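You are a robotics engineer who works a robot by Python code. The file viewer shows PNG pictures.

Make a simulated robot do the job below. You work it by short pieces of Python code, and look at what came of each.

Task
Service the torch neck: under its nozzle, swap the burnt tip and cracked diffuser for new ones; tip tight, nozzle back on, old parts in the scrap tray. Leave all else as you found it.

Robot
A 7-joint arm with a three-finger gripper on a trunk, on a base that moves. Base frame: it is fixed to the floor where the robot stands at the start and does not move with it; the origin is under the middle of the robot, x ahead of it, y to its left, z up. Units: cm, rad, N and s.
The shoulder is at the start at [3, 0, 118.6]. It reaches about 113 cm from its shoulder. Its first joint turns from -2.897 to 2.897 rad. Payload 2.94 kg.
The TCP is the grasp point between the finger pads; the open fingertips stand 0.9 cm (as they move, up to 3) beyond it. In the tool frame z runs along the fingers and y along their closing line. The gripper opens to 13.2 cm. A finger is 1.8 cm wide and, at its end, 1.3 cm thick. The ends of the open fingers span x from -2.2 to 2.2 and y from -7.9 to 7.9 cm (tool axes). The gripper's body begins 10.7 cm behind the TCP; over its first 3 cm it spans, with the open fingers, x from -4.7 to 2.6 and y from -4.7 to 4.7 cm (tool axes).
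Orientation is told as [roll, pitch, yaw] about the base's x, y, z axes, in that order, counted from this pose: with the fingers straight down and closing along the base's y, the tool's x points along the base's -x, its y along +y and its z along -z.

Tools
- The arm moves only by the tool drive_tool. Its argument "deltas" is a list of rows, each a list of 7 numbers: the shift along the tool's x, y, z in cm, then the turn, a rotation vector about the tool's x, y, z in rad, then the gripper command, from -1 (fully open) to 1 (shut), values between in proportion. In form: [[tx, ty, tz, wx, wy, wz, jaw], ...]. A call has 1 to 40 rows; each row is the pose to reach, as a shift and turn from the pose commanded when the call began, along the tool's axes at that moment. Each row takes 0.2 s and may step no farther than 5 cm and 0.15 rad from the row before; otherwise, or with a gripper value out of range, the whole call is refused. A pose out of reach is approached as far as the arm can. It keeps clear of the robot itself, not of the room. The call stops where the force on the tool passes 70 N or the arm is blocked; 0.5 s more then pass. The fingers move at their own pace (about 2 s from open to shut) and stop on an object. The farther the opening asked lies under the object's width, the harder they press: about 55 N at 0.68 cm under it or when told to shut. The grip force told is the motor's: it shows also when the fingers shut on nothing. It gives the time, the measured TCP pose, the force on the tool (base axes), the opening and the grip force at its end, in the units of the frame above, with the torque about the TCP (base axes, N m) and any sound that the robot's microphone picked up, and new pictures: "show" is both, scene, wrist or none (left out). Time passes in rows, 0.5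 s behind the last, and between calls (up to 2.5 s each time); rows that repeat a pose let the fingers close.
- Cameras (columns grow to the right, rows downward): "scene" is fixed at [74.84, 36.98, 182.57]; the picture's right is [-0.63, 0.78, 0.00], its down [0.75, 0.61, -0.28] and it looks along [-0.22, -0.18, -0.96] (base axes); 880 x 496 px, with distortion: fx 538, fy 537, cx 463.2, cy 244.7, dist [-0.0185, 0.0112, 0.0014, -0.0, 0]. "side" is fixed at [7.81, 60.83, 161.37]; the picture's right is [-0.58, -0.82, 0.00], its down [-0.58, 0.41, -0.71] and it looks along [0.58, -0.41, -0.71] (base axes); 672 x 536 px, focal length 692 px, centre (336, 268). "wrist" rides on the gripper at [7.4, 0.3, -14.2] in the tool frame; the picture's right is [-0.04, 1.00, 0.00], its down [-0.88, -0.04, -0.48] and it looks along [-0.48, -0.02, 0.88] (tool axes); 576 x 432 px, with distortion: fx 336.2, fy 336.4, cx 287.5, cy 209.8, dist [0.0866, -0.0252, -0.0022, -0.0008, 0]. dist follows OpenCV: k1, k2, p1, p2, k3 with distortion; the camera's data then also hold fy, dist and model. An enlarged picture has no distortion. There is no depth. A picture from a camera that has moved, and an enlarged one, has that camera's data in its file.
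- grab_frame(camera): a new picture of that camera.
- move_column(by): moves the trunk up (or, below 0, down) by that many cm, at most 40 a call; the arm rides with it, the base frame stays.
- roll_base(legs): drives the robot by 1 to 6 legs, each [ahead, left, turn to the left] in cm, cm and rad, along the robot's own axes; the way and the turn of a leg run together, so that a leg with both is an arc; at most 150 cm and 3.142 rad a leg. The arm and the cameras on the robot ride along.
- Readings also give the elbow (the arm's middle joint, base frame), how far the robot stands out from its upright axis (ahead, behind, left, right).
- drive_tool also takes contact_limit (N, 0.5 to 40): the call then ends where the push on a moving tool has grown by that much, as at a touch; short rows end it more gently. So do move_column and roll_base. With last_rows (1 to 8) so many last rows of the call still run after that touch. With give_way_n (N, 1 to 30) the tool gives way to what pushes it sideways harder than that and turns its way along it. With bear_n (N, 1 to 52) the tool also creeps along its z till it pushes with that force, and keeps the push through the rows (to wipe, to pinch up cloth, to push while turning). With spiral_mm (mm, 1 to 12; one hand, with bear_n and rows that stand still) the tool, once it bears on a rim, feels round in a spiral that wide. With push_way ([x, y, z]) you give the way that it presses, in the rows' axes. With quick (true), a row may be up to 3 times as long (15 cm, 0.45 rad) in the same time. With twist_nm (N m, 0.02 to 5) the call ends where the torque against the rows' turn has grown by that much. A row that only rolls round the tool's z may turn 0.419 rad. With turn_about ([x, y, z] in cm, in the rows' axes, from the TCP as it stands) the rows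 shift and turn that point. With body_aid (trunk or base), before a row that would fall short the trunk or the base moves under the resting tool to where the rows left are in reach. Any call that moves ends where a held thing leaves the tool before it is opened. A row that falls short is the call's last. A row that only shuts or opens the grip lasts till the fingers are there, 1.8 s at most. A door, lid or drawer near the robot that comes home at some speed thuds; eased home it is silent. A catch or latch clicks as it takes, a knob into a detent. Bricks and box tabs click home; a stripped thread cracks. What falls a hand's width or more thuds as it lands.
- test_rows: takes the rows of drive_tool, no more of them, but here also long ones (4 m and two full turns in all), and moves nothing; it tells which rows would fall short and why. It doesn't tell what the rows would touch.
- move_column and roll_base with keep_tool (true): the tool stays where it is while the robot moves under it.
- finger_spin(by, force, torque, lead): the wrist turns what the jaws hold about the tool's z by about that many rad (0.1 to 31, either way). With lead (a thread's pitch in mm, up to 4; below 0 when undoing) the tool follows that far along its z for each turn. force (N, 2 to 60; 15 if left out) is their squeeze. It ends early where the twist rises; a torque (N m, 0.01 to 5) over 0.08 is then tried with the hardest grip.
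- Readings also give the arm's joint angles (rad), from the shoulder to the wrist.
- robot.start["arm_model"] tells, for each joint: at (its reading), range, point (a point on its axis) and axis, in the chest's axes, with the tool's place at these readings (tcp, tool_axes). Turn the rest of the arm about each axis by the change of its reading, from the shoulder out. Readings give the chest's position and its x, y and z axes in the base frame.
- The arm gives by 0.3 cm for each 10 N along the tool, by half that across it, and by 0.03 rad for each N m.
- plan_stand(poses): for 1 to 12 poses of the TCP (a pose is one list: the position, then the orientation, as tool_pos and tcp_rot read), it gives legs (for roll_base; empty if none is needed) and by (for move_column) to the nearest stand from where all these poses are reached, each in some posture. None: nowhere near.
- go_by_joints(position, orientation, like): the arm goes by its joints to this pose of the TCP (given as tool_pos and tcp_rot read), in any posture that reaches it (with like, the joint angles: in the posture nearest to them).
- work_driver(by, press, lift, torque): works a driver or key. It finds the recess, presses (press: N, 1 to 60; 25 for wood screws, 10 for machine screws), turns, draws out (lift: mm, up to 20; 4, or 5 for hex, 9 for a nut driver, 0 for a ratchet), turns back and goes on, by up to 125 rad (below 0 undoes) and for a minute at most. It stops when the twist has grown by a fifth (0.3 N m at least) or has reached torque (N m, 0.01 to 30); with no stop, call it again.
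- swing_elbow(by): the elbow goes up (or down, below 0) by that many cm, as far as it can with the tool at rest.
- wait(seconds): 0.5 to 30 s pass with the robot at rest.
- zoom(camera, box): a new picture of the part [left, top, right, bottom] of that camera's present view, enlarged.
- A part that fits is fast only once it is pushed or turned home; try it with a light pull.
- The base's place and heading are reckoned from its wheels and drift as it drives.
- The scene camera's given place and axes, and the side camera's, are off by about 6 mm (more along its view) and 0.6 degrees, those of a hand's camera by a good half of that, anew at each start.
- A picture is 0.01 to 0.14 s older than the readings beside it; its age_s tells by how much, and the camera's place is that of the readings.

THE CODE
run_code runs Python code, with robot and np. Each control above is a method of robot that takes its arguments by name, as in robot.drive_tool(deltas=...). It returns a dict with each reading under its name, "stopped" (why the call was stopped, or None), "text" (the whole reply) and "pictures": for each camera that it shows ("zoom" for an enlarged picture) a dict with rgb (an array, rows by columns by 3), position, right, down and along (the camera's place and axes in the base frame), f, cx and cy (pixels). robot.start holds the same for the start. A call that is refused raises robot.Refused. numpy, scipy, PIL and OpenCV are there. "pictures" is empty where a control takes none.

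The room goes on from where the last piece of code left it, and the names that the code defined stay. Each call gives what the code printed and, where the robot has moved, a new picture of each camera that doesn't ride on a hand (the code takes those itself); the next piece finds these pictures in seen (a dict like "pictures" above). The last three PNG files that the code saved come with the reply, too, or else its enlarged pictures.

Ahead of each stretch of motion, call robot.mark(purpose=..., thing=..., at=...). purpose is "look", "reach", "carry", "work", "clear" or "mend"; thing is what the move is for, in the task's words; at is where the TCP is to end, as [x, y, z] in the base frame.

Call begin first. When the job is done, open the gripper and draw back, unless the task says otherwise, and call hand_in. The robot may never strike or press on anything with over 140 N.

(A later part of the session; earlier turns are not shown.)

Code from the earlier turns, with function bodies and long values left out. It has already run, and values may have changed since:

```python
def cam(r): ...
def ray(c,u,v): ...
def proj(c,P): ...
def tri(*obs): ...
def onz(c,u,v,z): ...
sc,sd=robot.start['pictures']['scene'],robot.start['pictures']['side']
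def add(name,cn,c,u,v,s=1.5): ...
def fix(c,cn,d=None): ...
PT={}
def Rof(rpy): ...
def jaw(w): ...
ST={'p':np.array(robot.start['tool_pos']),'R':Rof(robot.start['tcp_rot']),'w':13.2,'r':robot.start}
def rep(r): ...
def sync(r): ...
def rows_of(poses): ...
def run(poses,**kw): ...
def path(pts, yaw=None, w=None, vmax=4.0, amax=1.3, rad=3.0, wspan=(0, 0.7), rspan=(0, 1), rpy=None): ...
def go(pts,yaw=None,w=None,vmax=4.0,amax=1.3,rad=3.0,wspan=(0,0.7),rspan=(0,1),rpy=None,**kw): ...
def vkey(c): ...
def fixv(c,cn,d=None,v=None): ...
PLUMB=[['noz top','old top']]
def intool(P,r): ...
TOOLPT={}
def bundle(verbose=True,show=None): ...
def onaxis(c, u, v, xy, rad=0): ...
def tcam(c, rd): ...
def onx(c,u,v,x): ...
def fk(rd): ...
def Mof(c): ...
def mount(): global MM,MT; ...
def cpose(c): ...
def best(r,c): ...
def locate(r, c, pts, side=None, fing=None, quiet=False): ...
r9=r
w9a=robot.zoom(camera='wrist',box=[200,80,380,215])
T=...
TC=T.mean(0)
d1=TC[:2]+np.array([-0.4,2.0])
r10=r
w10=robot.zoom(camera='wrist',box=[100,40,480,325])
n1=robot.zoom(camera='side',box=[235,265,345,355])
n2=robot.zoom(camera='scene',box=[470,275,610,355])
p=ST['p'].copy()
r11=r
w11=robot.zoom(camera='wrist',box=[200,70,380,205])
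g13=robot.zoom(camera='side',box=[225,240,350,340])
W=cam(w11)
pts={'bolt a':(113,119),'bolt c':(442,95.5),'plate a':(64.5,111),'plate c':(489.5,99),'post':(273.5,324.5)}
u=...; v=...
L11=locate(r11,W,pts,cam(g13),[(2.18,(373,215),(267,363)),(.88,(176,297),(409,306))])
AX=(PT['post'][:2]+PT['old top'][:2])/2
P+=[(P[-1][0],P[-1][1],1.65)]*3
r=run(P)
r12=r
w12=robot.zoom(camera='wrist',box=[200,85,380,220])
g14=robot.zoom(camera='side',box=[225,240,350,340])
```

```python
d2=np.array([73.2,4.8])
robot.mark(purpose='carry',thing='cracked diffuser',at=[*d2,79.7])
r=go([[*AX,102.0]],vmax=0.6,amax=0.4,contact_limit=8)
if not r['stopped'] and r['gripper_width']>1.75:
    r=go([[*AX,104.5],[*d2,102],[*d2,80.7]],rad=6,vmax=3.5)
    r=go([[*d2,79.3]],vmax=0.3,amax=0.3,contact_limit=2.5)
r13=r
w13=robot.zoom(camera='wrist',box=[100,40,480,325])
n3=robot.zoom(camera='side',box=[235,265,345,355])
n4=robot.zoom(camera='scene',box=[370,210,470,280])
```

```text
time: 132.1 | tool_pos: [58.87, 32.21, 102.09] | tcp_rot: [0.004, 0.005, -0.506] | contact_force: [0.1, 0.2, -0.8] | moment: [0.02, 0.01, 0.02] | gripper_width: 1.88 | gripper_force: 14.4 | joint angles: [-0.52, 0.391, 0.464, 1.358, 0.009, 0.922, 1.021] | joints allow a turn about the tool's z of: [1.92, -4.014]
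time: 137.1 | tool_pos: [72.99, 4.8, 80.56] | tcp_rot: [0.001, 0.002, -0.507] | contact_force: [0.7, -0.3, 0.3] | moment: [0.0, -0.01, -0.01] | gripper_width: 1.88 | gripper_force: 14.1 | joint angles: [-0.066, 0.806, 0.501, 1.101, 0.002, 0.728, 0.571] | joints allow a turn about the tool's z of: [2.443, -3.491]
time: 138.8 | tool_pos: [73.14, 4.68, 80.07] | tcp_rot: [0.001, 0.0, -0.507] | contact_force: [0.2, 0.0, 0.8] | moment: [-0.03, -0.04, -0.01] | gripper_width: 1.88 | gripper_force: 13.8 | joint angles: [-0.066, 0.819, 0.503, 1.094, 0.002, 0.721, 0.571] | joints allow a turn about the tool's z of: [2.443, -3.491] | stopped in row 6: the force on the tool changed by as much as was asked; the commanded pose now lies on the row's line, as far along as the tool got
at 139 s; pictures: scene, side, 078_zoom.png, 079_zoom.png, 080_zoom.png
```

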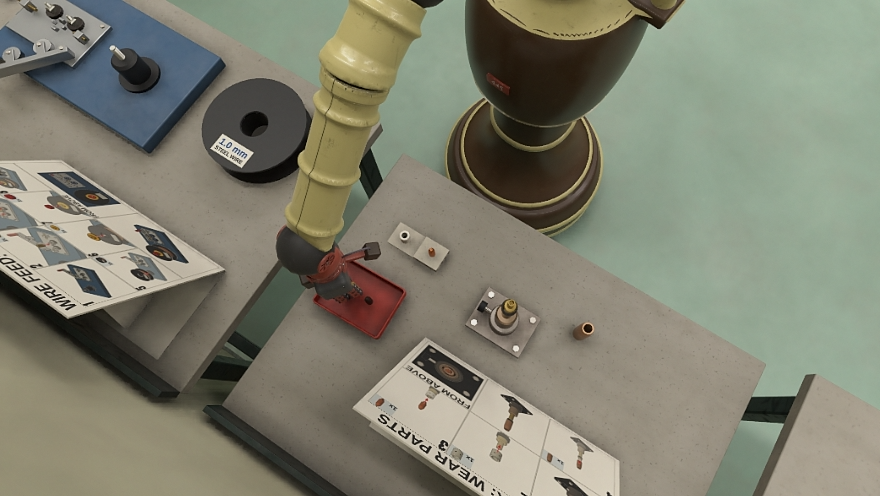

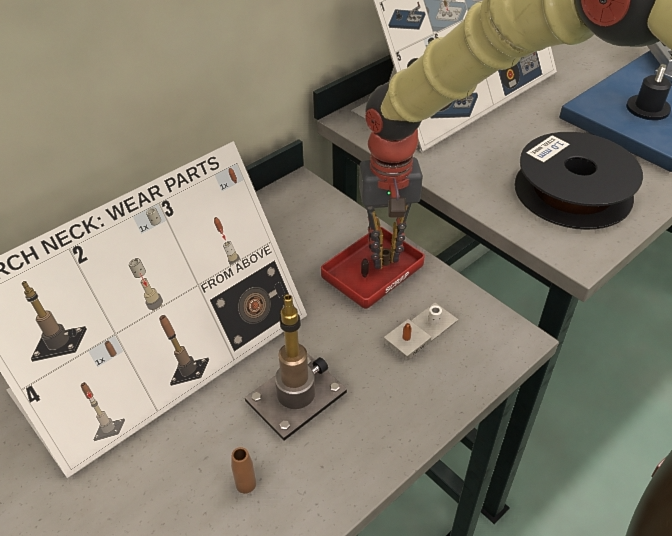

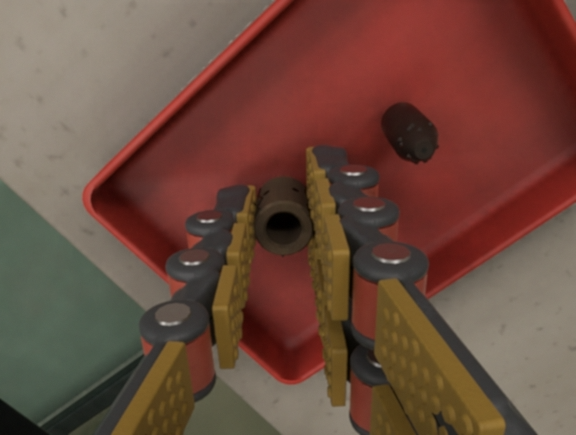

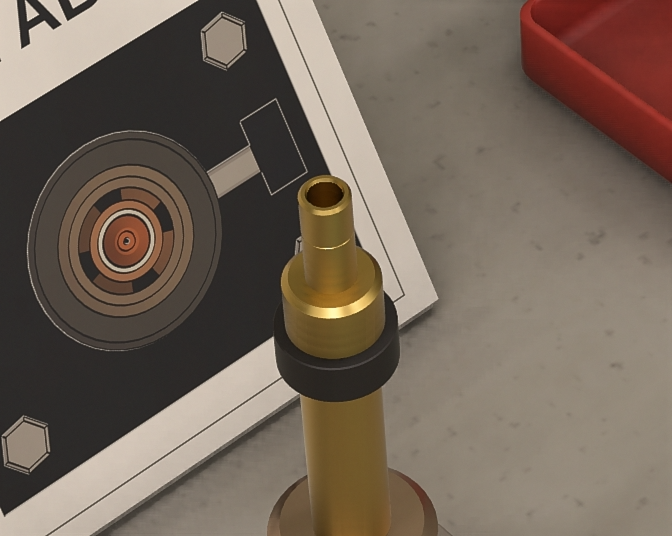

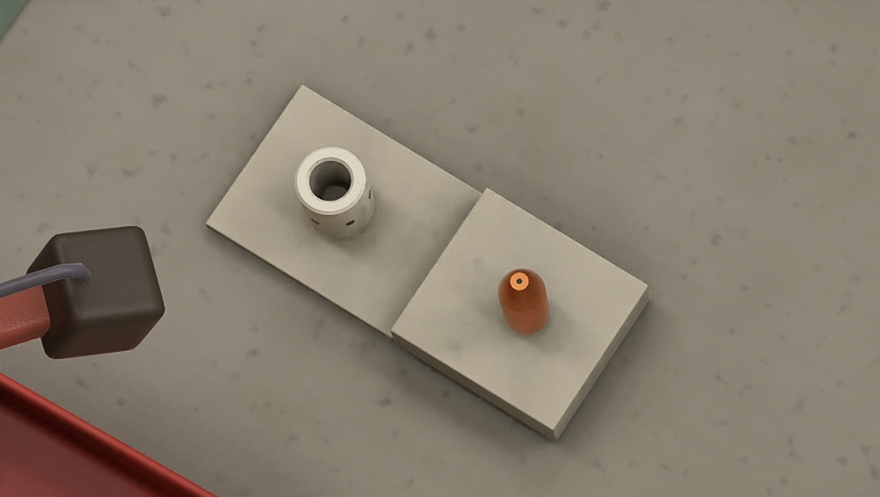

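```python
best(r13,cam(w13));p=ST['p'].copy()
print(onx(tcam(cam(w12),cpose(cam(w12))),279.5,339,0),onx(tcam(cam(w13),cpose(cam(w13))),283,228,0))
robot.mark(purpose='clear',thing='cracked diffuser',at=[p[0],p[1],85.0])
r=run([(p,ST['R'],3.0)])
D=PT['dif top'][:2].copy()
robot.mark(purpose='reach',thing='new diffuser',at=[*D,79.9])
r=go([[p[0],p[1],86.5],[*D,86.5],[*D,82.7]],yaw=0.0,rad=3.5,vmax=3,rspan=(0.2,0.9))
r14=r
w14=robot.zoom(camera='wrist',box=[190,95,430,275])
g15=robot.zoom(camera='side',box=[370,270,495,370])
print(cpose(cam(w14)))
```

```text
[0.   0.05 1.24] [0.   0.02 1.29]
time: 139.8 | tool_pos: [73.15, 4.7, 80.09] | tcp_rot: [-0.001, 0.002, -0.507] | contact_force: [0.5, 0.3, -0.1] | mean force: [-0.03, 0.05, -0.09] | moment: [-0.02, 0.01, 0.01] | gripper_width: 3.02 | gripper_force: 0.1 | joint angles: [-0.068, 0.82, 0.501, 1.093, 0.0, 0.723, 0.572] | joints allow a turn about the tool's z of: [2.443, -3.491]
time: 142.7 | tool_pos: [58.07, 6.64, 82.48] | tcp_rot: [0.007, 0.003, 0.0] | contact_force: [0.3, 0.7, -0.5] | moment: [-0.02, 0.03, 0.02] | gripper_width: 3.02 | gripper_force: 0.2 | joint angles: [-0.113, 0.452, 0.691, 1.508, 0.017, 0.485, 0.099] | joints allow a turn about the tool's z of: [2.793, -2.967]
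{'tool_pos': array([58.099,  6.555, 82.487]), 'tcp_rot': array([ 0.0072,  0.0014, -0.0013])}
at 143 s; pictures: scene, side, 084_zoom.png, 085_zoom.png
```

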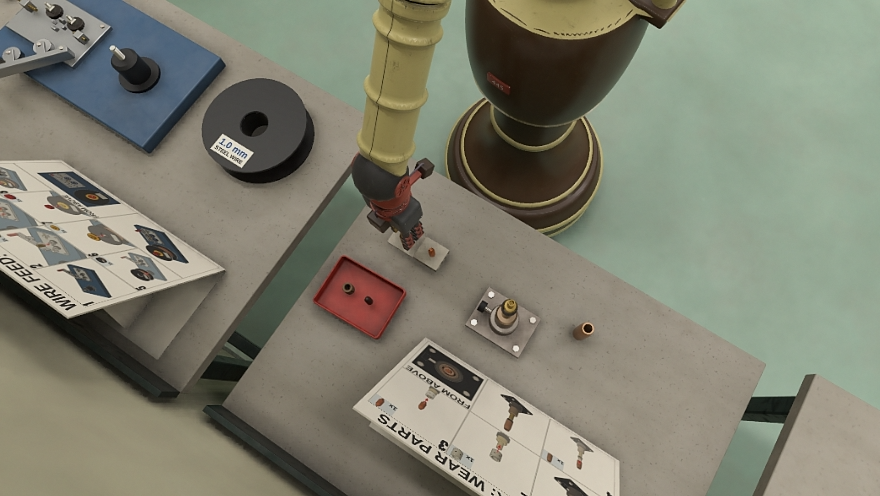

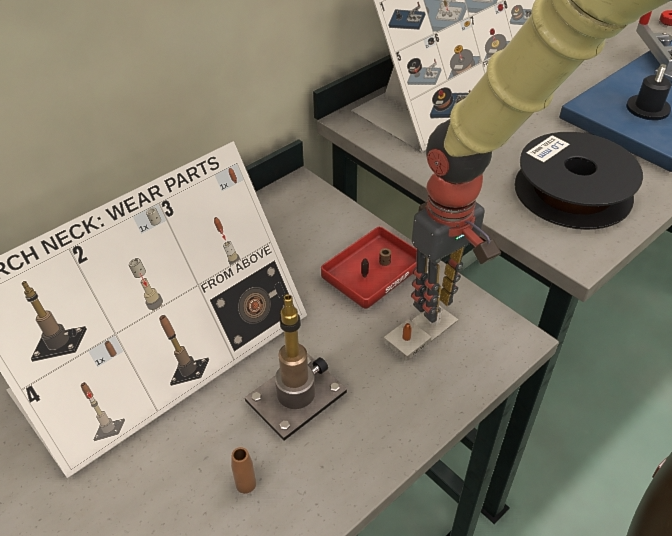

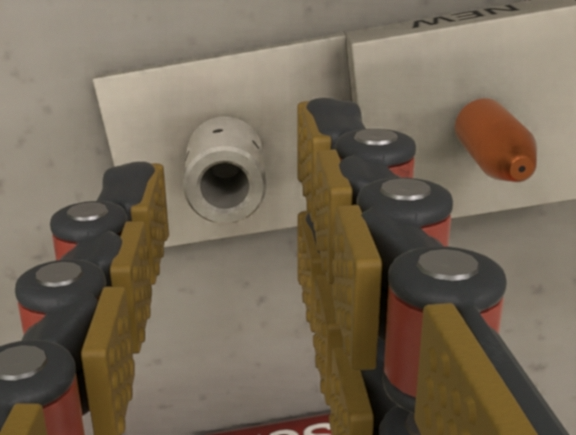

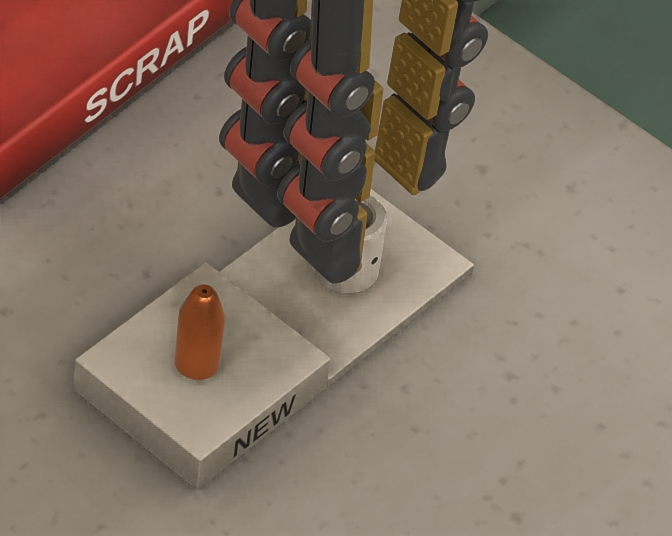

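```python
W=cam(w14)
pts={'dif top':(224.5,184.5),'tip top':(521.5,168),'blk5':(93,79),'blk4':(353,43)}
for k,(u,v) in pts.items(): add(k,'wrist',W,u,v,1)
add('th9','wrist',W,163,165,2);add('th9','side',cam(g15),414,194,2);TOOLPT['th9']=(cpose(W),W,[0.88,-1.52,3.06],[.05,.05,.08])
add('tip top','side',cam(g15),204.5,291,1)
bundle(show=['post','tip top','dif top','th9','blk5','blk4'])
L14=locate(r14,W,pts,cam(g15),[(.88,(163,165),(414,194))])
print(intool(PT['dif top'],L14))
D=PT['dif top'][:2].copy();AX=PT['post'][:2].copy()
assert np.linalg.norm(D-[58.12,6.45])<0.2
sync(L14);ST['R']=Rof(L14['tcp_rot']*[0.7,0.7,1])
P=path([[D[0],D[1]-0.03,PT['dif top'][2]+1.25]],yaw=0,w=2.7,vmax=1.2,amax=0.6)
P+=[(P[-1][0],P[-1][1],1.6)]*3
r=run(P);r15=r
w15=robot.zoom(camera='wrist',box=[190,95,430,275])
w15b=robot.zoom(camera='wrist',box=[200,85,380,220])
g16=robot.zoom(camera='side',box=[370,270,495,370])
print(cpose(cam(w15)))
```

```text
scene [-0.4026 -0.0896  1.6712  0.0011 -0.0098 -0.0056] [0.1341 0.1304 0.1246 0.0013 0.0014 0.0014]
side [ 0.5811 -0.0297  0.7235 -0.0057 -0.0065  0.0024] [0.1488 0.1867 0.1539 0.002  0.0016 0.0014]
wrist [-0.0115  0.2914 -0.0663  0.0067  0.0049 -0.005 ] [0.0276 0.0346 0.0587 0.0014 0.0012 0.0015]
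[ 41.81  -7.78 131.01] [-0.0264 -0.0041  0.0254  0.002   0.0002  0.0004]
[50.68  6.77 96.66] [ 0.0018  0.0115  0.0049  0.0001 -0.0002 -0.    ]
[ 52.29  36.07 115.05] [ 0.0037 -0.0152 -0.0082 -0.0003  0.0004  0.0004]
[ 52.47  36.13 115.4 ] [-0.0078  0.0116 -0.0026  0.0003  0.0007  0.0004]
[ 52.5   36.09 112.88] [ 0.0155 -0.1023  0.0263 -0.0006  0.0002 -0.0001]
[ 52.53  36.29 121.92] [ 0.007   0.0668 -0.046  -0.0003  0.0009  0.0005]
[ 65.41  28.63 115.08] [ 0.0057  0.014  -0.0005  0.0002  0.0002 -0.0002]
blk4 [55.23  9.6  77.08] [0.04 0.03 0.08] [[-0.0, 0.4], [0.9, 0.3], [0.9, 0.2], [-0.6, 0.1], [-0.2, 0.5]]
blk5 [56.08  3.14 76.07] [0.04 0.04 0.09] [[-0.1, 0.7], [-0.3, 0.1], [-0.3, -0.1], [-0.1, 0.2], [0.1, -0.1]]
dif top [58.12  6.42 78.57] [0.04 0.04 0.08] [[0.6, 0.7], [-0.5, -0.3], [0.3, 0.1], [0.1, 0.1], [0.2, 0.2]]
post [58.8  32.22 97.34] [0.03 0.03 0.07] [[0.1, -0.0], [-0.4, -0.1], [0.1, 0.2], [-0.2, -0.4]]
th9 [57.21  5.06 79.44] [0.05 0.04 0.07] [[-0.4, -1.1], [-1.8, -0.5]]
tip top [57.31 12.85 80.31] [0.03 0.03 0.07] [[0.4, 0.3], [-0.6, 0.4], [-0.1, -0.6], [0.3, 0.1], [0.3, -0.2], [0.3, -0.4]]
pose [58.106  6.572 82.483] [ 0.0071  0.0021 -0.0008] res [ 0.4 -0.4 -0.  -0.  -0.1 -0.1  0.   0.2  0.2 -0.  -0.  -0.1 -0.2  0.6 -1.  -0.9] [array([ 0.88, -1.52,  2.97])]
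[-0.02 -0.18  3.92]
time: 145.6 | tool_pos: [58.09, 6.29, 79.83] | tcp_rot: [-0.002, 0.0, 0.0] | contact_force: [0.4, -0.4, 0.1] | mean force: [0.1, -0.46, 0.09] | moment: [0.03, 0.0, 0.0] | gripper_width: 1.91 | gripper_force: 15.5 | joint angles: [-0.115, 0.501, 0.705, 1.48, -0.003, 0.45, 0.119] | joints allow a turn about the tool's z of: [2.793, -2.967]
{'tool_pos': array([58.143,  6.34 , 79.953]), 'tcp_rot': array([-0.0028, -0.0002,  0.0008])}
at 146 s; pictures: scene, side, 088_zoom.png, 089_zoom.png, 090_zoom.png
```

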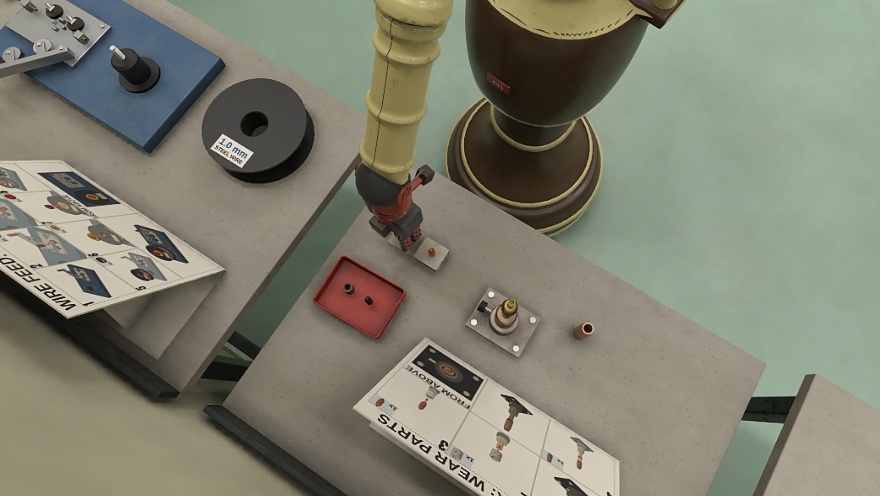

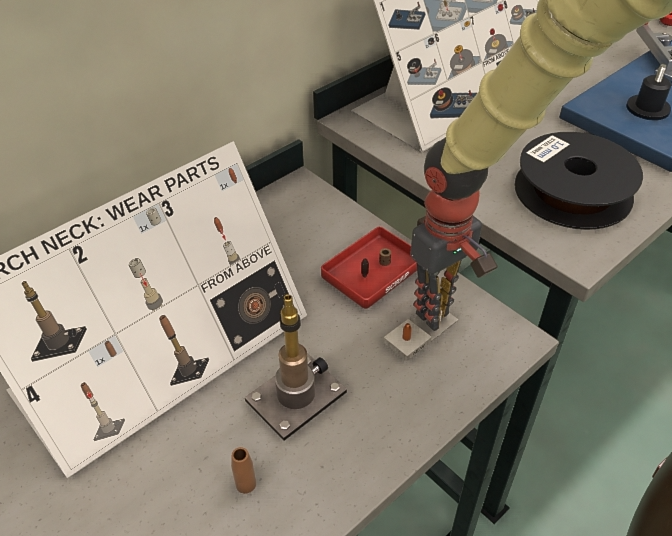

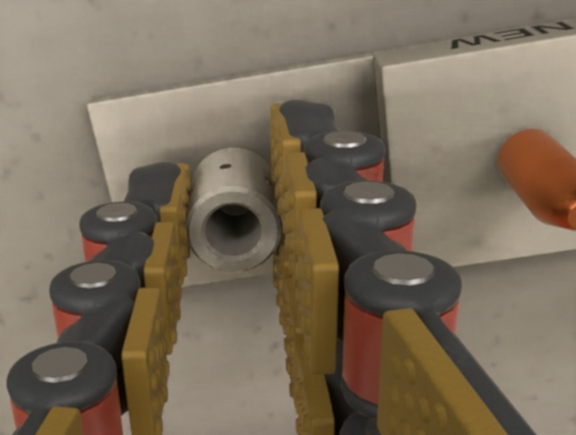

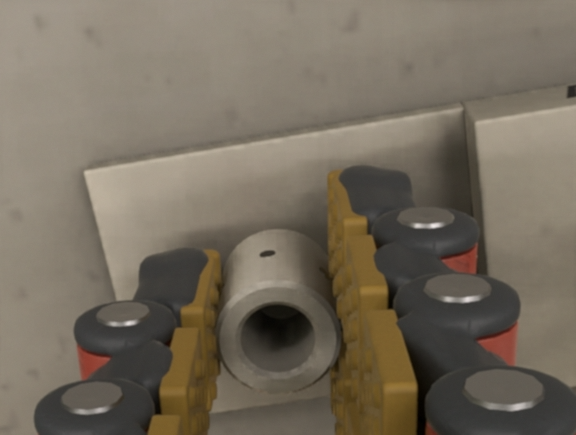

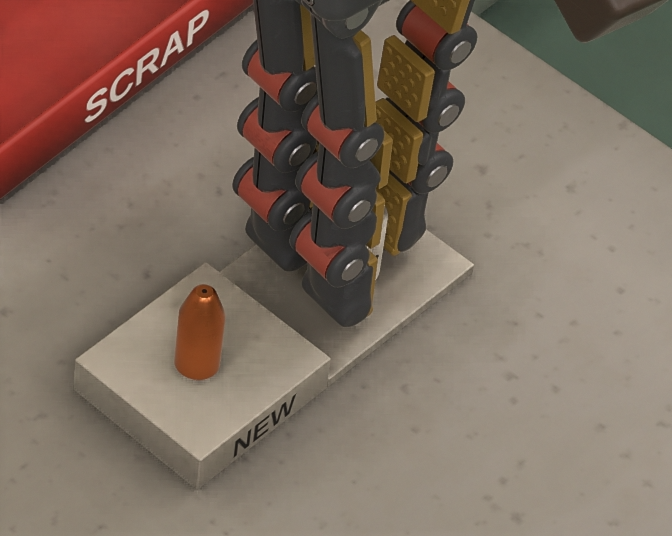

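```python
L15=locate(r15,cam(w15),{'blk5':(88,104),'blk4':(382,67),'dif top':(233.5,229)})
robot.mark(purpose='carry',thing='new diffuser',at=[*AX,98.6])
p=ST['p'].copy()
r=go([[p[0],p[1],88],[AX[0],AX[1]-12,105.5],[*AX,105.5],[*AX,101.9]],yaw=-0.5,rad=5,vmax=3.0,rspan=(0.15,0.85))
r16=r
w16=robot.zoom(camera='wrist',box=[200,85,380,220])
g17=robot.zoom(camera='side',box=[235,250,345,340])
print(cpose(cam(w16)))
```

```text
pose [58.156  6.361 79.873] [-0.0026 -0.0002  0.0005] res [ 0.7  0.8 -0.3 -0.1 -0.1  0.1 -0.8  0.7 -0.3  0.9  1.3 -1.4] []
time: 150.5 | tool_pos: [58.64, 32.36, 102.01] | tcp_rot: [-0.002, 0.0, -0.499] | contact_force: [0.4, 1.4, 0.3] | moment: [0.03, 0.04, 0.01] | gripper_width: 1.91 | gripper_force: 15.8 | joint angles: [-0.525, 0.394, 0.464, 1.358, 0.0, 0.922, 1.025] | joints allow a turn about the tool's z of: [1.92, -4.014]
{'tool_pos': array([ 58.81 ,  32.172, 101.968]), 'tcp_rot': array([-0.0023, -0.001 , -0.4994])}
at 150 s; pictures: scene, side, 093_zoom.png, 094_zoom.png
```

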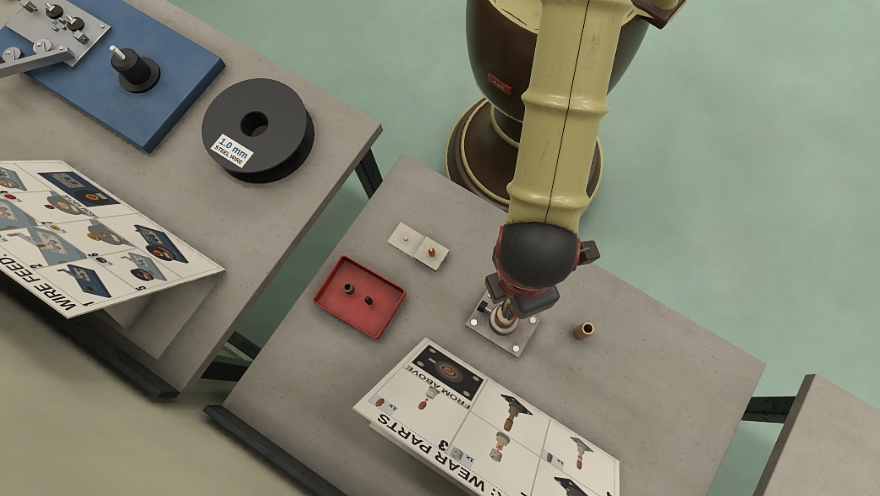

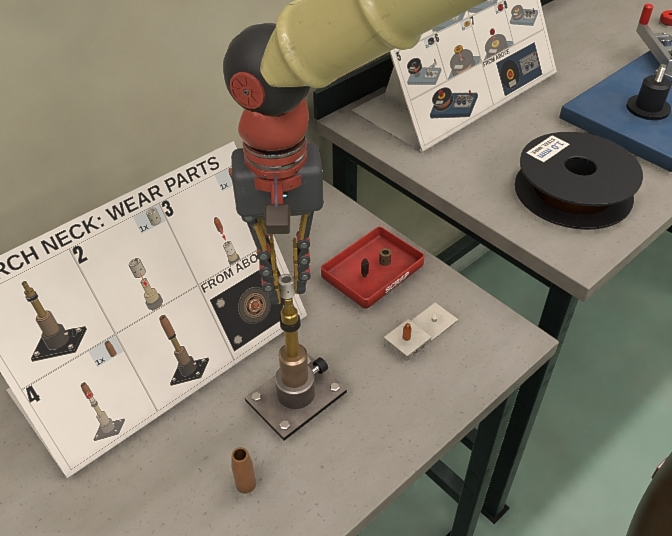

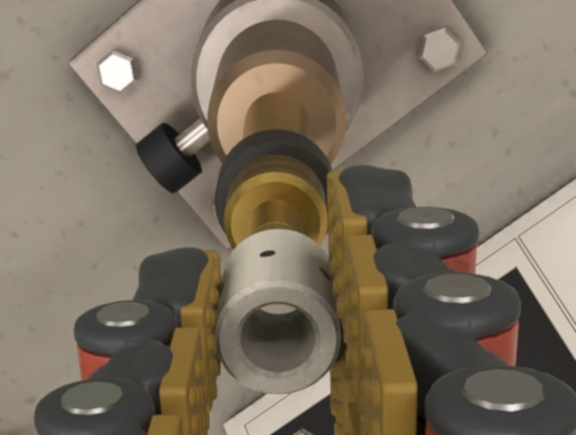

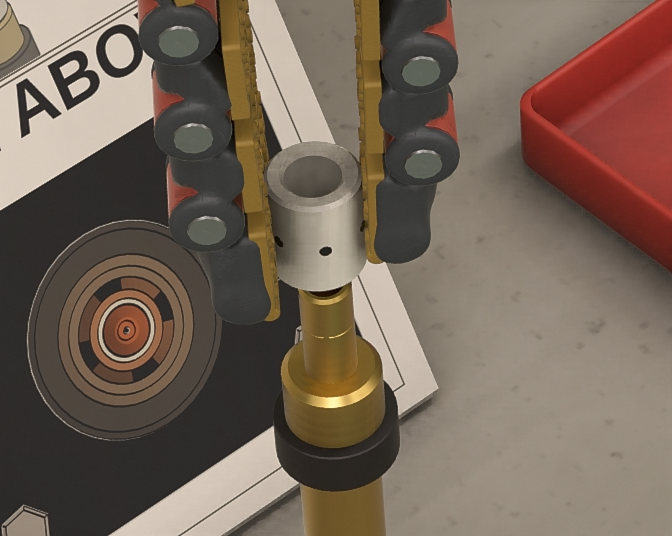

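```python
L12=locate(r12,cam(w12),{'bolt a':(105,89.5),'bolt c':(456,64),'plate a':(53,81),'plate c':(507,67),'post':(279.5,341)},cam(g14),[(2.18,(329,173),(311,436)),(.88,(220,252),(387,385))])
print('old grip: post in tool',intool(PT['post'],L12))
L16=locate(r16,cam(w16),{'bolt a':(117,71.5),'bolt c':(440,49),'plate a':(69,63.5),'plate c':(486,52)},cam(g17),[(2.18,(329,173),(280,320)),(.88,(220,252),(368,263))])
print('post in tool',intool(PT['post'],L16))
G=fix(cam(g17),'side');t=tcam(cam(w16),cpose(cam(w16)))
print('dif top tool',onx(t,277.5,338,0),'side',onaxis(G,313,176,AX),onaxis(G,321,292,AX,1.0),'post',onaxis(G,324.5,282,AX))
Rw=Rof(L16['tcp_rot']);print(L16['tool_pos']+Rw@onx(t,277.5,338,0))
o,d=ray(G,313,176);o2,d2_=ray(t,277.5,338);o=Rw.T@(o-L16['tool_pos']);d=Rw.T@d
s=np.linalg.lstsq(np.array([d,-d2_]).T,o2-o,rcond=None)[0];print(o+s[0]*d,o2+s[1]*d2_)
```

```text
pose [58.768 32.176 98.482] [-0.0018  0.0002 -0.5061] res [ 0.3 -0.5 -0.4 -0.1  0.4  0.7 -0.6  0.5  0.6 -0.8  0.1  0.6 -0.  -0.8  0.   1.4 -0.4 -2.4 -0.1 -0.9] [array([2.18, 0.94, 2.87]), array([ 0.88, -0.91,  2.91])]
old grip: post in tool [-0.01  0.05  1.14]
pose [ 58.66   32.316 101.888] [-0.0018 -0.0012 -0.4992] res [-1.1  0.8 -1.7  0.3 -0.6 -0.  -0.6  0.1  0.3  0.1 -0.   0.2  0.8  0.4 -0.1 -1.9 -0.4 -0.5] [array([2.18, 0.94, 2.87]), array([ 0.88, -0.91,  2.91])]
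post in tool [-0.16 -0.01  4.54]
dif top tool [0.   0.02 1.29] side (np.float64(100.54), -0.06) (np.float64(98.15), -0.09) post (np.float64(97.34), -0.0)
[ 58.67028777  32.33074295 100.59757119]
[0.10488643 0.03825964 1.05984992] [0.10440687 0.02529655 1.0594092 ]
at 150 s; pictures: none, as the robot has not moved
```

```python
ST['p']=np.array([*(AX-(ST['R']@np.array([-0.14,-0.06,0]))[:2]),101.97])
Rr=ST['R'];P=[(np.array([*AX,z]),Rr,1.6) for z in [101.75,101.5,101.3,101.1,100.9,100.7,100.4,100.05,99.7,99.35,99.05,98.8,98.6,98.45,98.3,98.15]]
r=run(P,contact_limit=5);r17=r
w17=robot.zoom(camera='wrist',box=[200,85,380,220])
g18=robot.zoom(camera='side',box=[235,250,345,340])
print(cpose(cam(w17)))
```

```text
time: 154.5 | tool_pos: [58.8, 32.14, 98.44] | tcp_rot: [-0.002, 0.0, -0.499] | contact_force: [2.1, -0.3, -0.4] | moment: [0.02, 0.02, 0.01] | gripper_width: 1.91 | gripper_force: 15.1 | joint angles: [-0.522, 0.426, 0.49, 1.358, 0.0, 0.862, 1.021] | joints allow a turn about the tool's z of: [1.92, -4.014] | stopped in row 16: the force on the tool changed by as much as was asked; the commanded pose now lies on the row's line, as far along as the tool got
{'tool_pos': array([58.855, 32.216, 98.563]), 'tcp_rot': array([-0.0014, -0.0017, -0.4996])}
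at 154 s; pictures: scene, side, 097_zoom.png, 098_zoom.png
```

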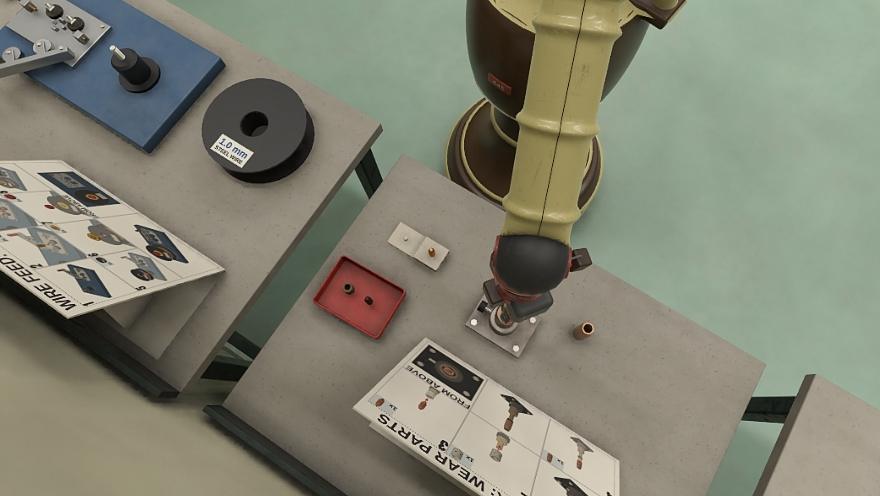

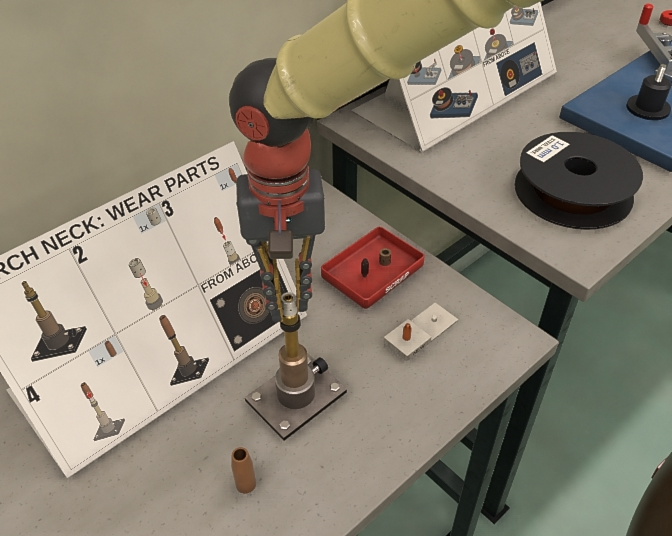

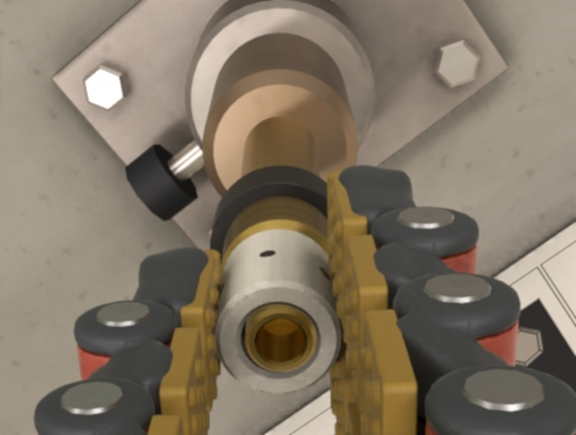

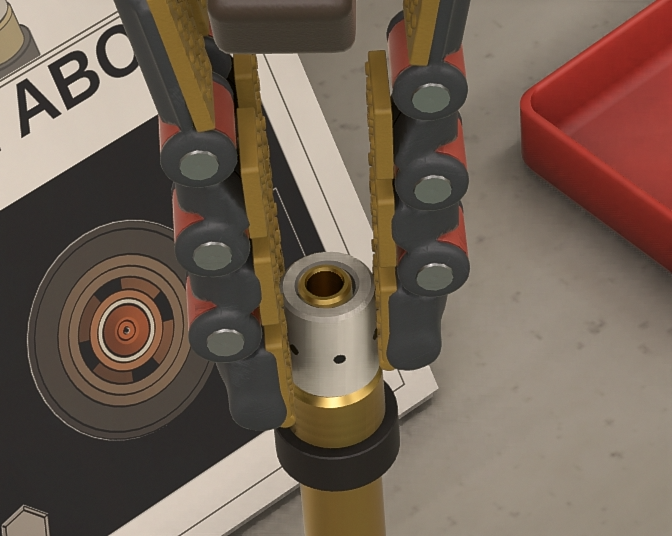

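```python
best(r17,cam(w17));ST['p']=np.array([58.79,32.17,98.5]);p=ST['p'].copy()
robot.mark(purpose='clear',thing='new diffuser',at=[p[0],p[1],103.0])
r=run([(p,ST['R'],3.0)])
NT=PT['tip top'][:2].copy()
robot.mark(purpose='reach',thing='new tip',at=[*NT,80.55])
r=go([[p[0],p[1],105.0],[NT[0],NT[1]+4,103.5],[*NT,92],[*NT,84.3]],yaw=0.8,w=2.5,wspan=(0.4,0.5),rad=4,vmax=3.2,rspan=(0.12,0.85))
r18=r
w18=robot.zoom(camera='wrist',box=[170,75,410,255])
g19=robot.zoom(camera='side',box=[350,275,475,375])
n5=robot.zoom(camera='side',box=[235,265,345,355])
print(cpose(cam(w18)))
```

```text
time: 155.2 | tool_pos: [58.81, 32.06, 98.51] | tcp_rot: [-0.002, 0.0, -0.499] | contact_force: [-0.7, 0.7, -0.3] | mean force: [0.96, 0.8, 0.41] | moment: [0.02, 0.04, -0.02] | gripper_width: 3.04 | gripper_force: 0.0 | joint angles: [-0.522, 0.426, 0.49, 1.358, -0.002, 0.864, 1.021] | joints allow a turn about the tool's z of: [1.92, -4.014]
time: 159.8 | tool_pos: [57.16, 12.89, 84.06] | tcp_rot: [-0.002, 0.001, 0.799] | contact_force: [-1.3, 0.0, -0.3] | moment: [0.01, 0.02, 0.0] | gripper_width: 2.52 | gripper_force: 0.1 | joint angles: [-0.232, 0.431, 0.681, 1.513, 0.002, 0.513, -0.569] | joints allow a turn about the tool's z of: [3.491, -2.443]
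{'tool_pos': array([57.236, 12.928, 84.06 ]), 'tcp_rot': array([0.0005, 0.0026, 0.7994])}
at 160 s; pictures: scene, side, 102_zoom.png, 103_zoom.png, 104_zoom.png
```

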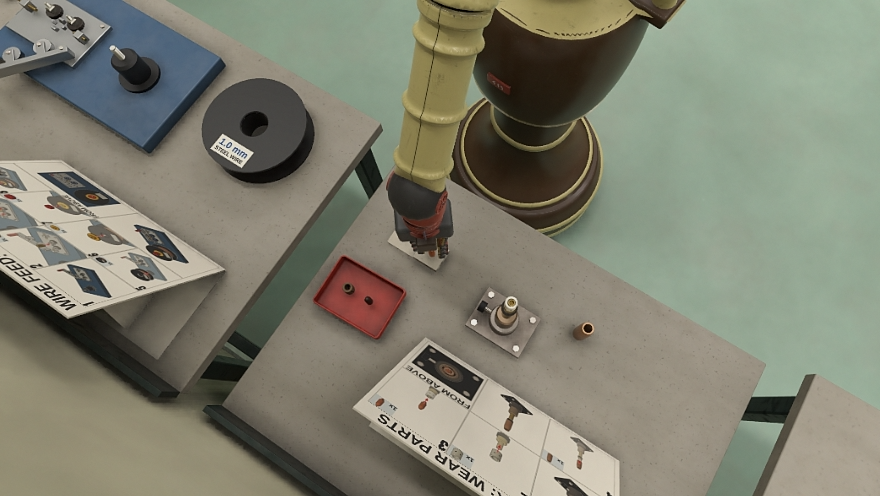

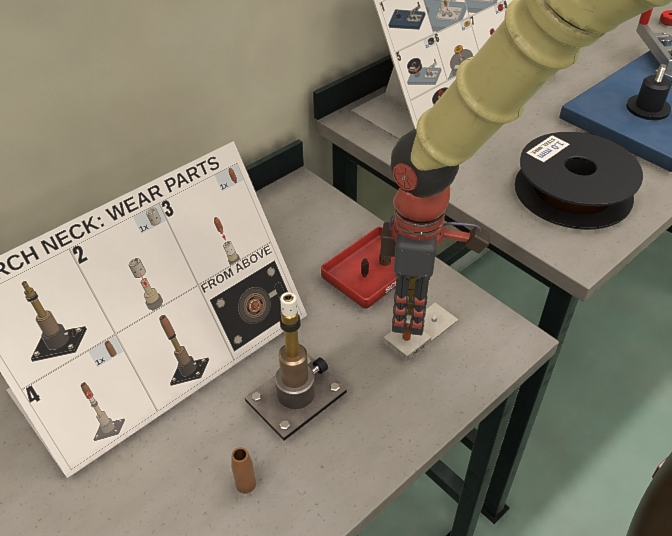

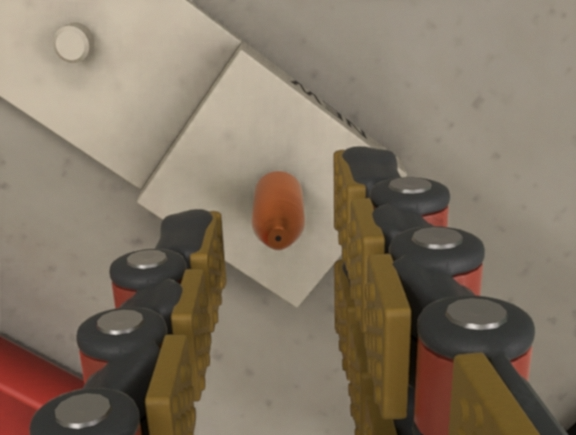

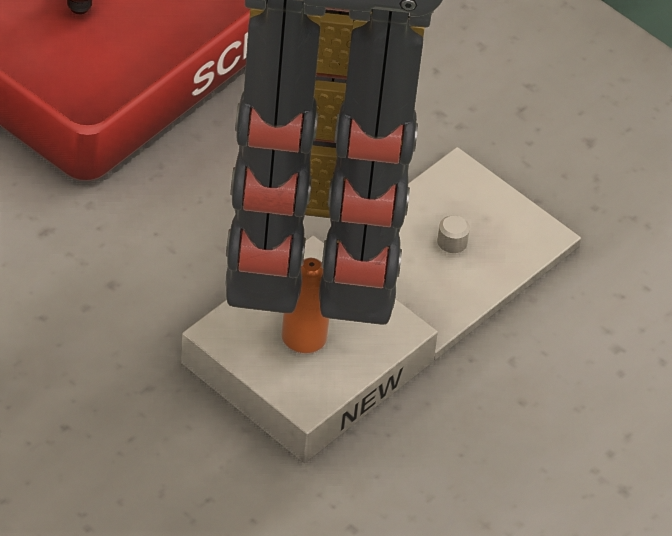

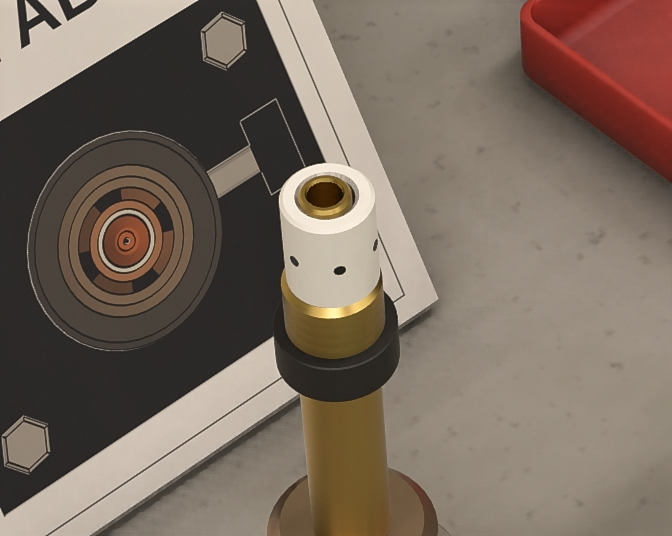

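```python
L18=locate(r18,cam(w18),{'tip top':(278,238),'blk4':(241,50),'blk3':(137,201),'blk2':(297,307)})
print(intool(PT['tip top'],L18))
sync(L18)
Rt=Rof([0,0,0.8]);tg=PT['tip top']-Rt@np.array([0,0.05,0.25])
P=path([tg],yaw=0.8,w=2.0,vmax=1.2,amax=0.6)
P+=[(P[-1][0],P[-1][1],0.7)]*3
r=run(P);r19=r
w19=robot.zoom(camera='wrist',box=[200,80,380,215])
g20=robot.zoom(camera='side',box=[350,275,475,375])
print(tg,cpose(cam(w19)))
```

```text
pose [57.22  12.839 84.036] [-0.0008  0.0018  0.7994] res [ 0.4 -1.2 -0.4 -0.   0.   0.2 -0.9 -0.5 -0.3  0.2  0.2  0.2  0.7 -0.2] []
[-0.08 -0.05  3.72]
time: 163.3 | tool_pos: [57.4, 12.8, 80.68] | tcp_rot: [0.003, -0.003, 0.799] | contact_force: [-4.6, -0.2, -0.1] | mean force: [-1.34, -0.3, 0.13] | moment: [0.01, 0.1, -0.05] | gripper_width: 1.19 | gripper_force: 25.1 | joint angles: [-0.227, 0.492, 0.698, 1.478, 0.009, 0.464, -0.579] | joints allow a turn about the tool's z of: [3.491, -2.443]
[57.34221457 12.81831285 80.56133014] {'tool_pos': array([57.486, 12.781, 80.65 ]), 'tcp_rot': array([-0.0003, -0.004 ,  0.8001])}
at 163 s; pictures: scene, side, 107_zoom.png, 108_zoom.png
```

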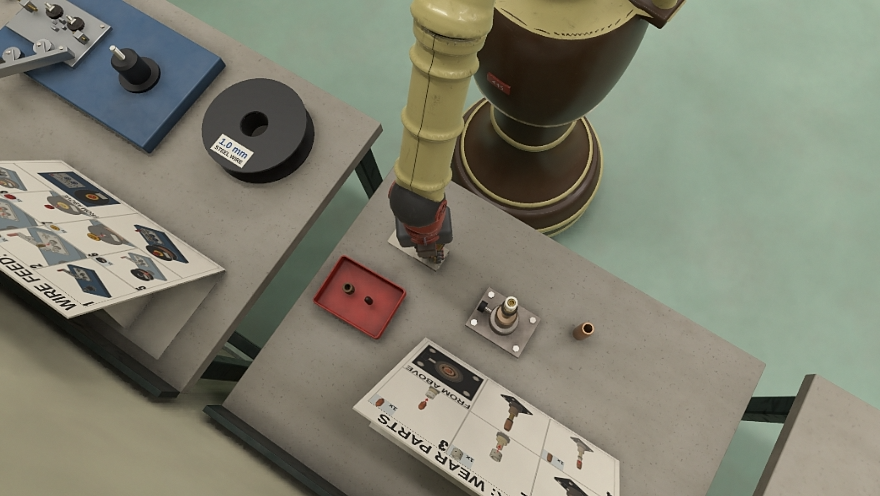

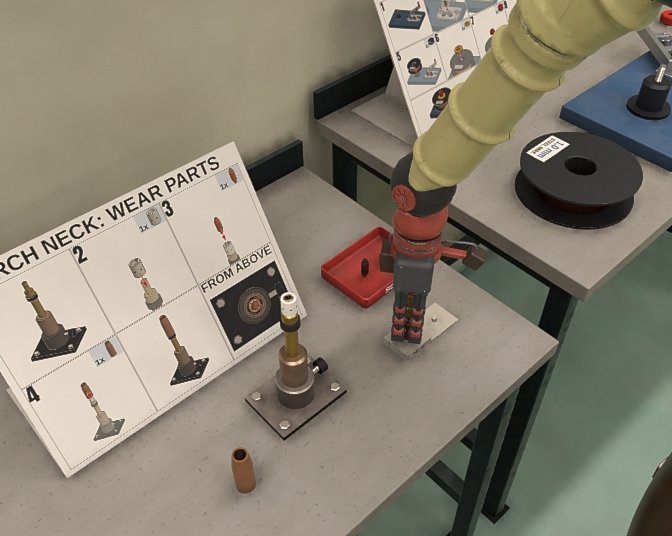

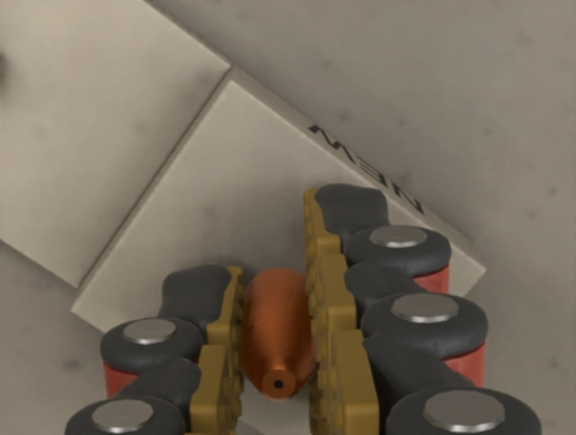

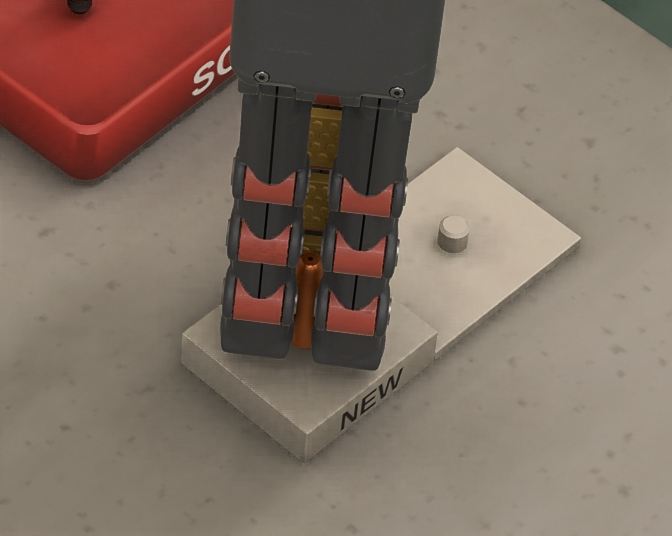

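```python
L19=locate(r19,cam(w19),{'blk4':(230,80),'blk3':(71,311),'blk1':(486,270)})
robot.mark(purpose='carry',thing='new tip',at=[*AX,101.5])
p=ST['p'].copy();p[0]-=0.08
Rn=Rof([0,0,2.64]);tg=AX-(Rn@np.array([0,0.04,0]))[:2]
P=[(p+[0,0,z],ST['R'],0.7) for z in(0.1,0.35,0.7)]
keep=ST['p'].copy();ST['p']=P[-1][0].copy()
P+=path([[p[0],p[1],89],[tg[0],tg[1]-9,106],[*tg,106],[*tg,102.4]],yaw=2.64,rad=5,vmax=3.0,rspan=(0.1,0.9))
ST['p']=keep;print(len(P))
r=run(P);r20=r
w20=robot.zoom(camera='wrist',box=[200,80,380,215])
g21=robot.zoom(camera='side',box=[235,250,345,340])
print(cpose(cam(w20)))
```

```text
pose [57.467 12.739 80.619] [ 0.0013 -0.0034  0.7992] res [ 0.4 -0.9 -0.8 -0.   0.  -0.3  0.4  0.5 -0.3 -0.9 -0.4  0.1] []
30
time: 169.9 | tool_pos: [59.01, 32.17, 102.58] | tcp_rot: [-0.006, 0.001, 2.644] | contact_force: [-0.2, -0.3, -0.4] | moment: [-0.02, 0.0, -0.03] | gripper_width: 1.19 | gripper_force: 24.7 | joint angles: [-0.52, 0.387, 0.463, 1.356, 0.003, 0.927, -2.126] | joints allow a turn about the tool's z of: [5.061, -0.873]
{'tool_pos': array([ 58.862,  32.134, 102.492]), 'tcp_rot': array([-0.0045, -0.0001,  2.643 ])}
at 170 s; pictures: scene, side, 111_zoom.png, 112_zoom.png
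```

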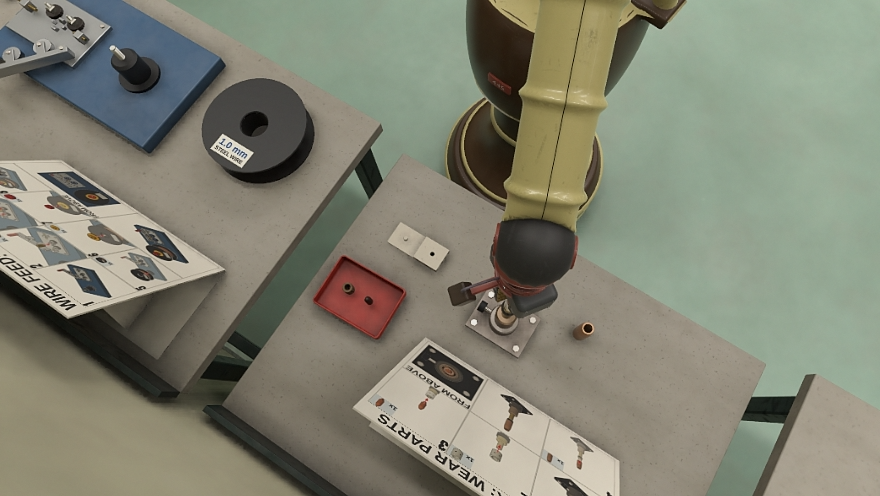

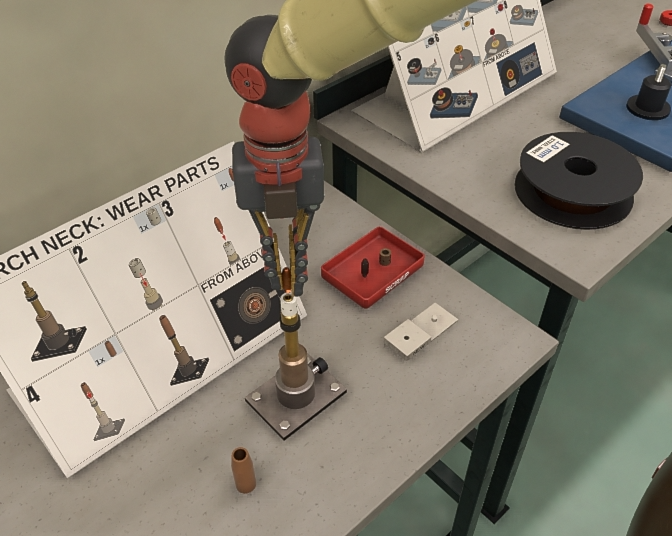

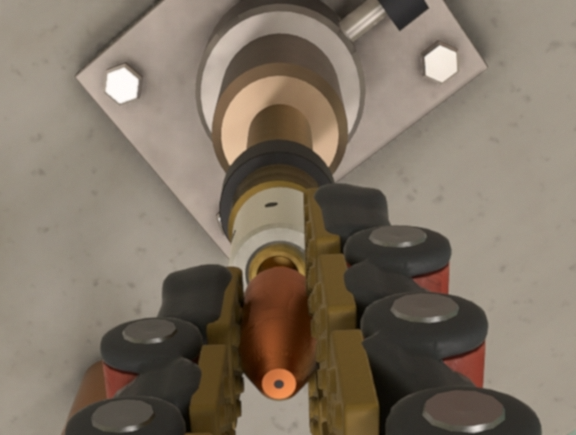

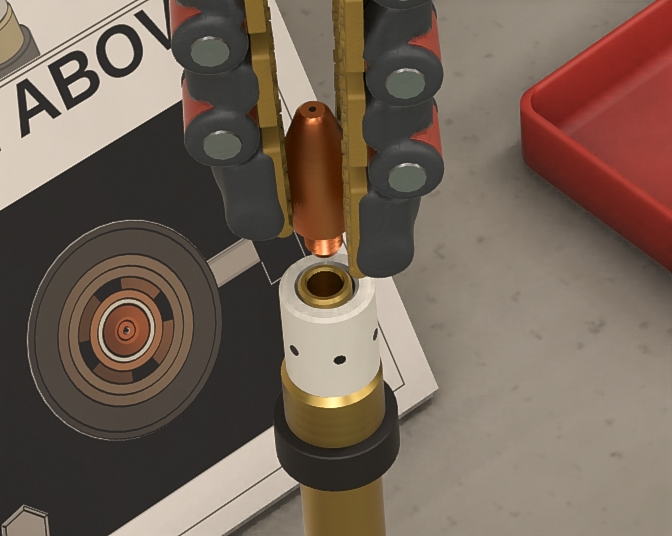

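```python
L20=locate(r20,cam(w20),{'bolt c':(122.5,84),'bolt a':(440,63),'plate c':(76,75),'plate a':(486.5,67),'post':(276.5,271)},cam(g21),None)
def tooltri(L,cw,uw,cs,us,cn='side'):
    t=tcam(cw,cpose(cw));Rw=Rof(L['tcp_rot'])
    o,d=ray(fix(cs,cn),*us);o2,e=ray(t,*uw);o=Rw.T@(o-L['tool_pos']);d=Rw.T@d
    s=np.linalg.lstsq(np.array([d,-e]).T,o2-o,rcond=None)[0];a,b=o+s[0]*d,o2+s[1]*e
    return np.round(a,3),np.round(b,3),np.round(L['tool_pos']+Rw@(a+b)/2,3)
print(tooltri(L20,cam(w20),(279,384),cam(g21),(312.5,109)))
G=fix(cam(g21),'side')
print('top',onaxis(G,312.5,109,AX),'thread end',onaxis(G,324,257,AX,0.3),'post in tool',intool(PT['post'],L20),AX)
g22=robot.zoom(camera='side',box=[262,262,318,307])
w21=robot.zoom(camera='wrist',box=[240,140,336,212])
```

```text
pose [ 58.887  32.146 102.611] [-0.0059  0.002   2.6442] res [-0.8 -0.1  1.2 -0.5  1.3  0.6 -0.7  0.1  0.3 -0.3 -0.4  0.2  0.  -1.8  0.6  1.4] []
(array([-0.02 ,  0.025,  0.239]), array([-0.021,  0.043,  0.239]), array([ 58.854,  32.127, 102.372]))
top (np.float64(102.46), 0.04) thread end (np.float64(98.43), 0.03) post in tool [-0.12  0.01  5.27] [58.79918981 32.21707237]
at 170 s; pictures: 114_zoom.png, 115_zoom.png
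```

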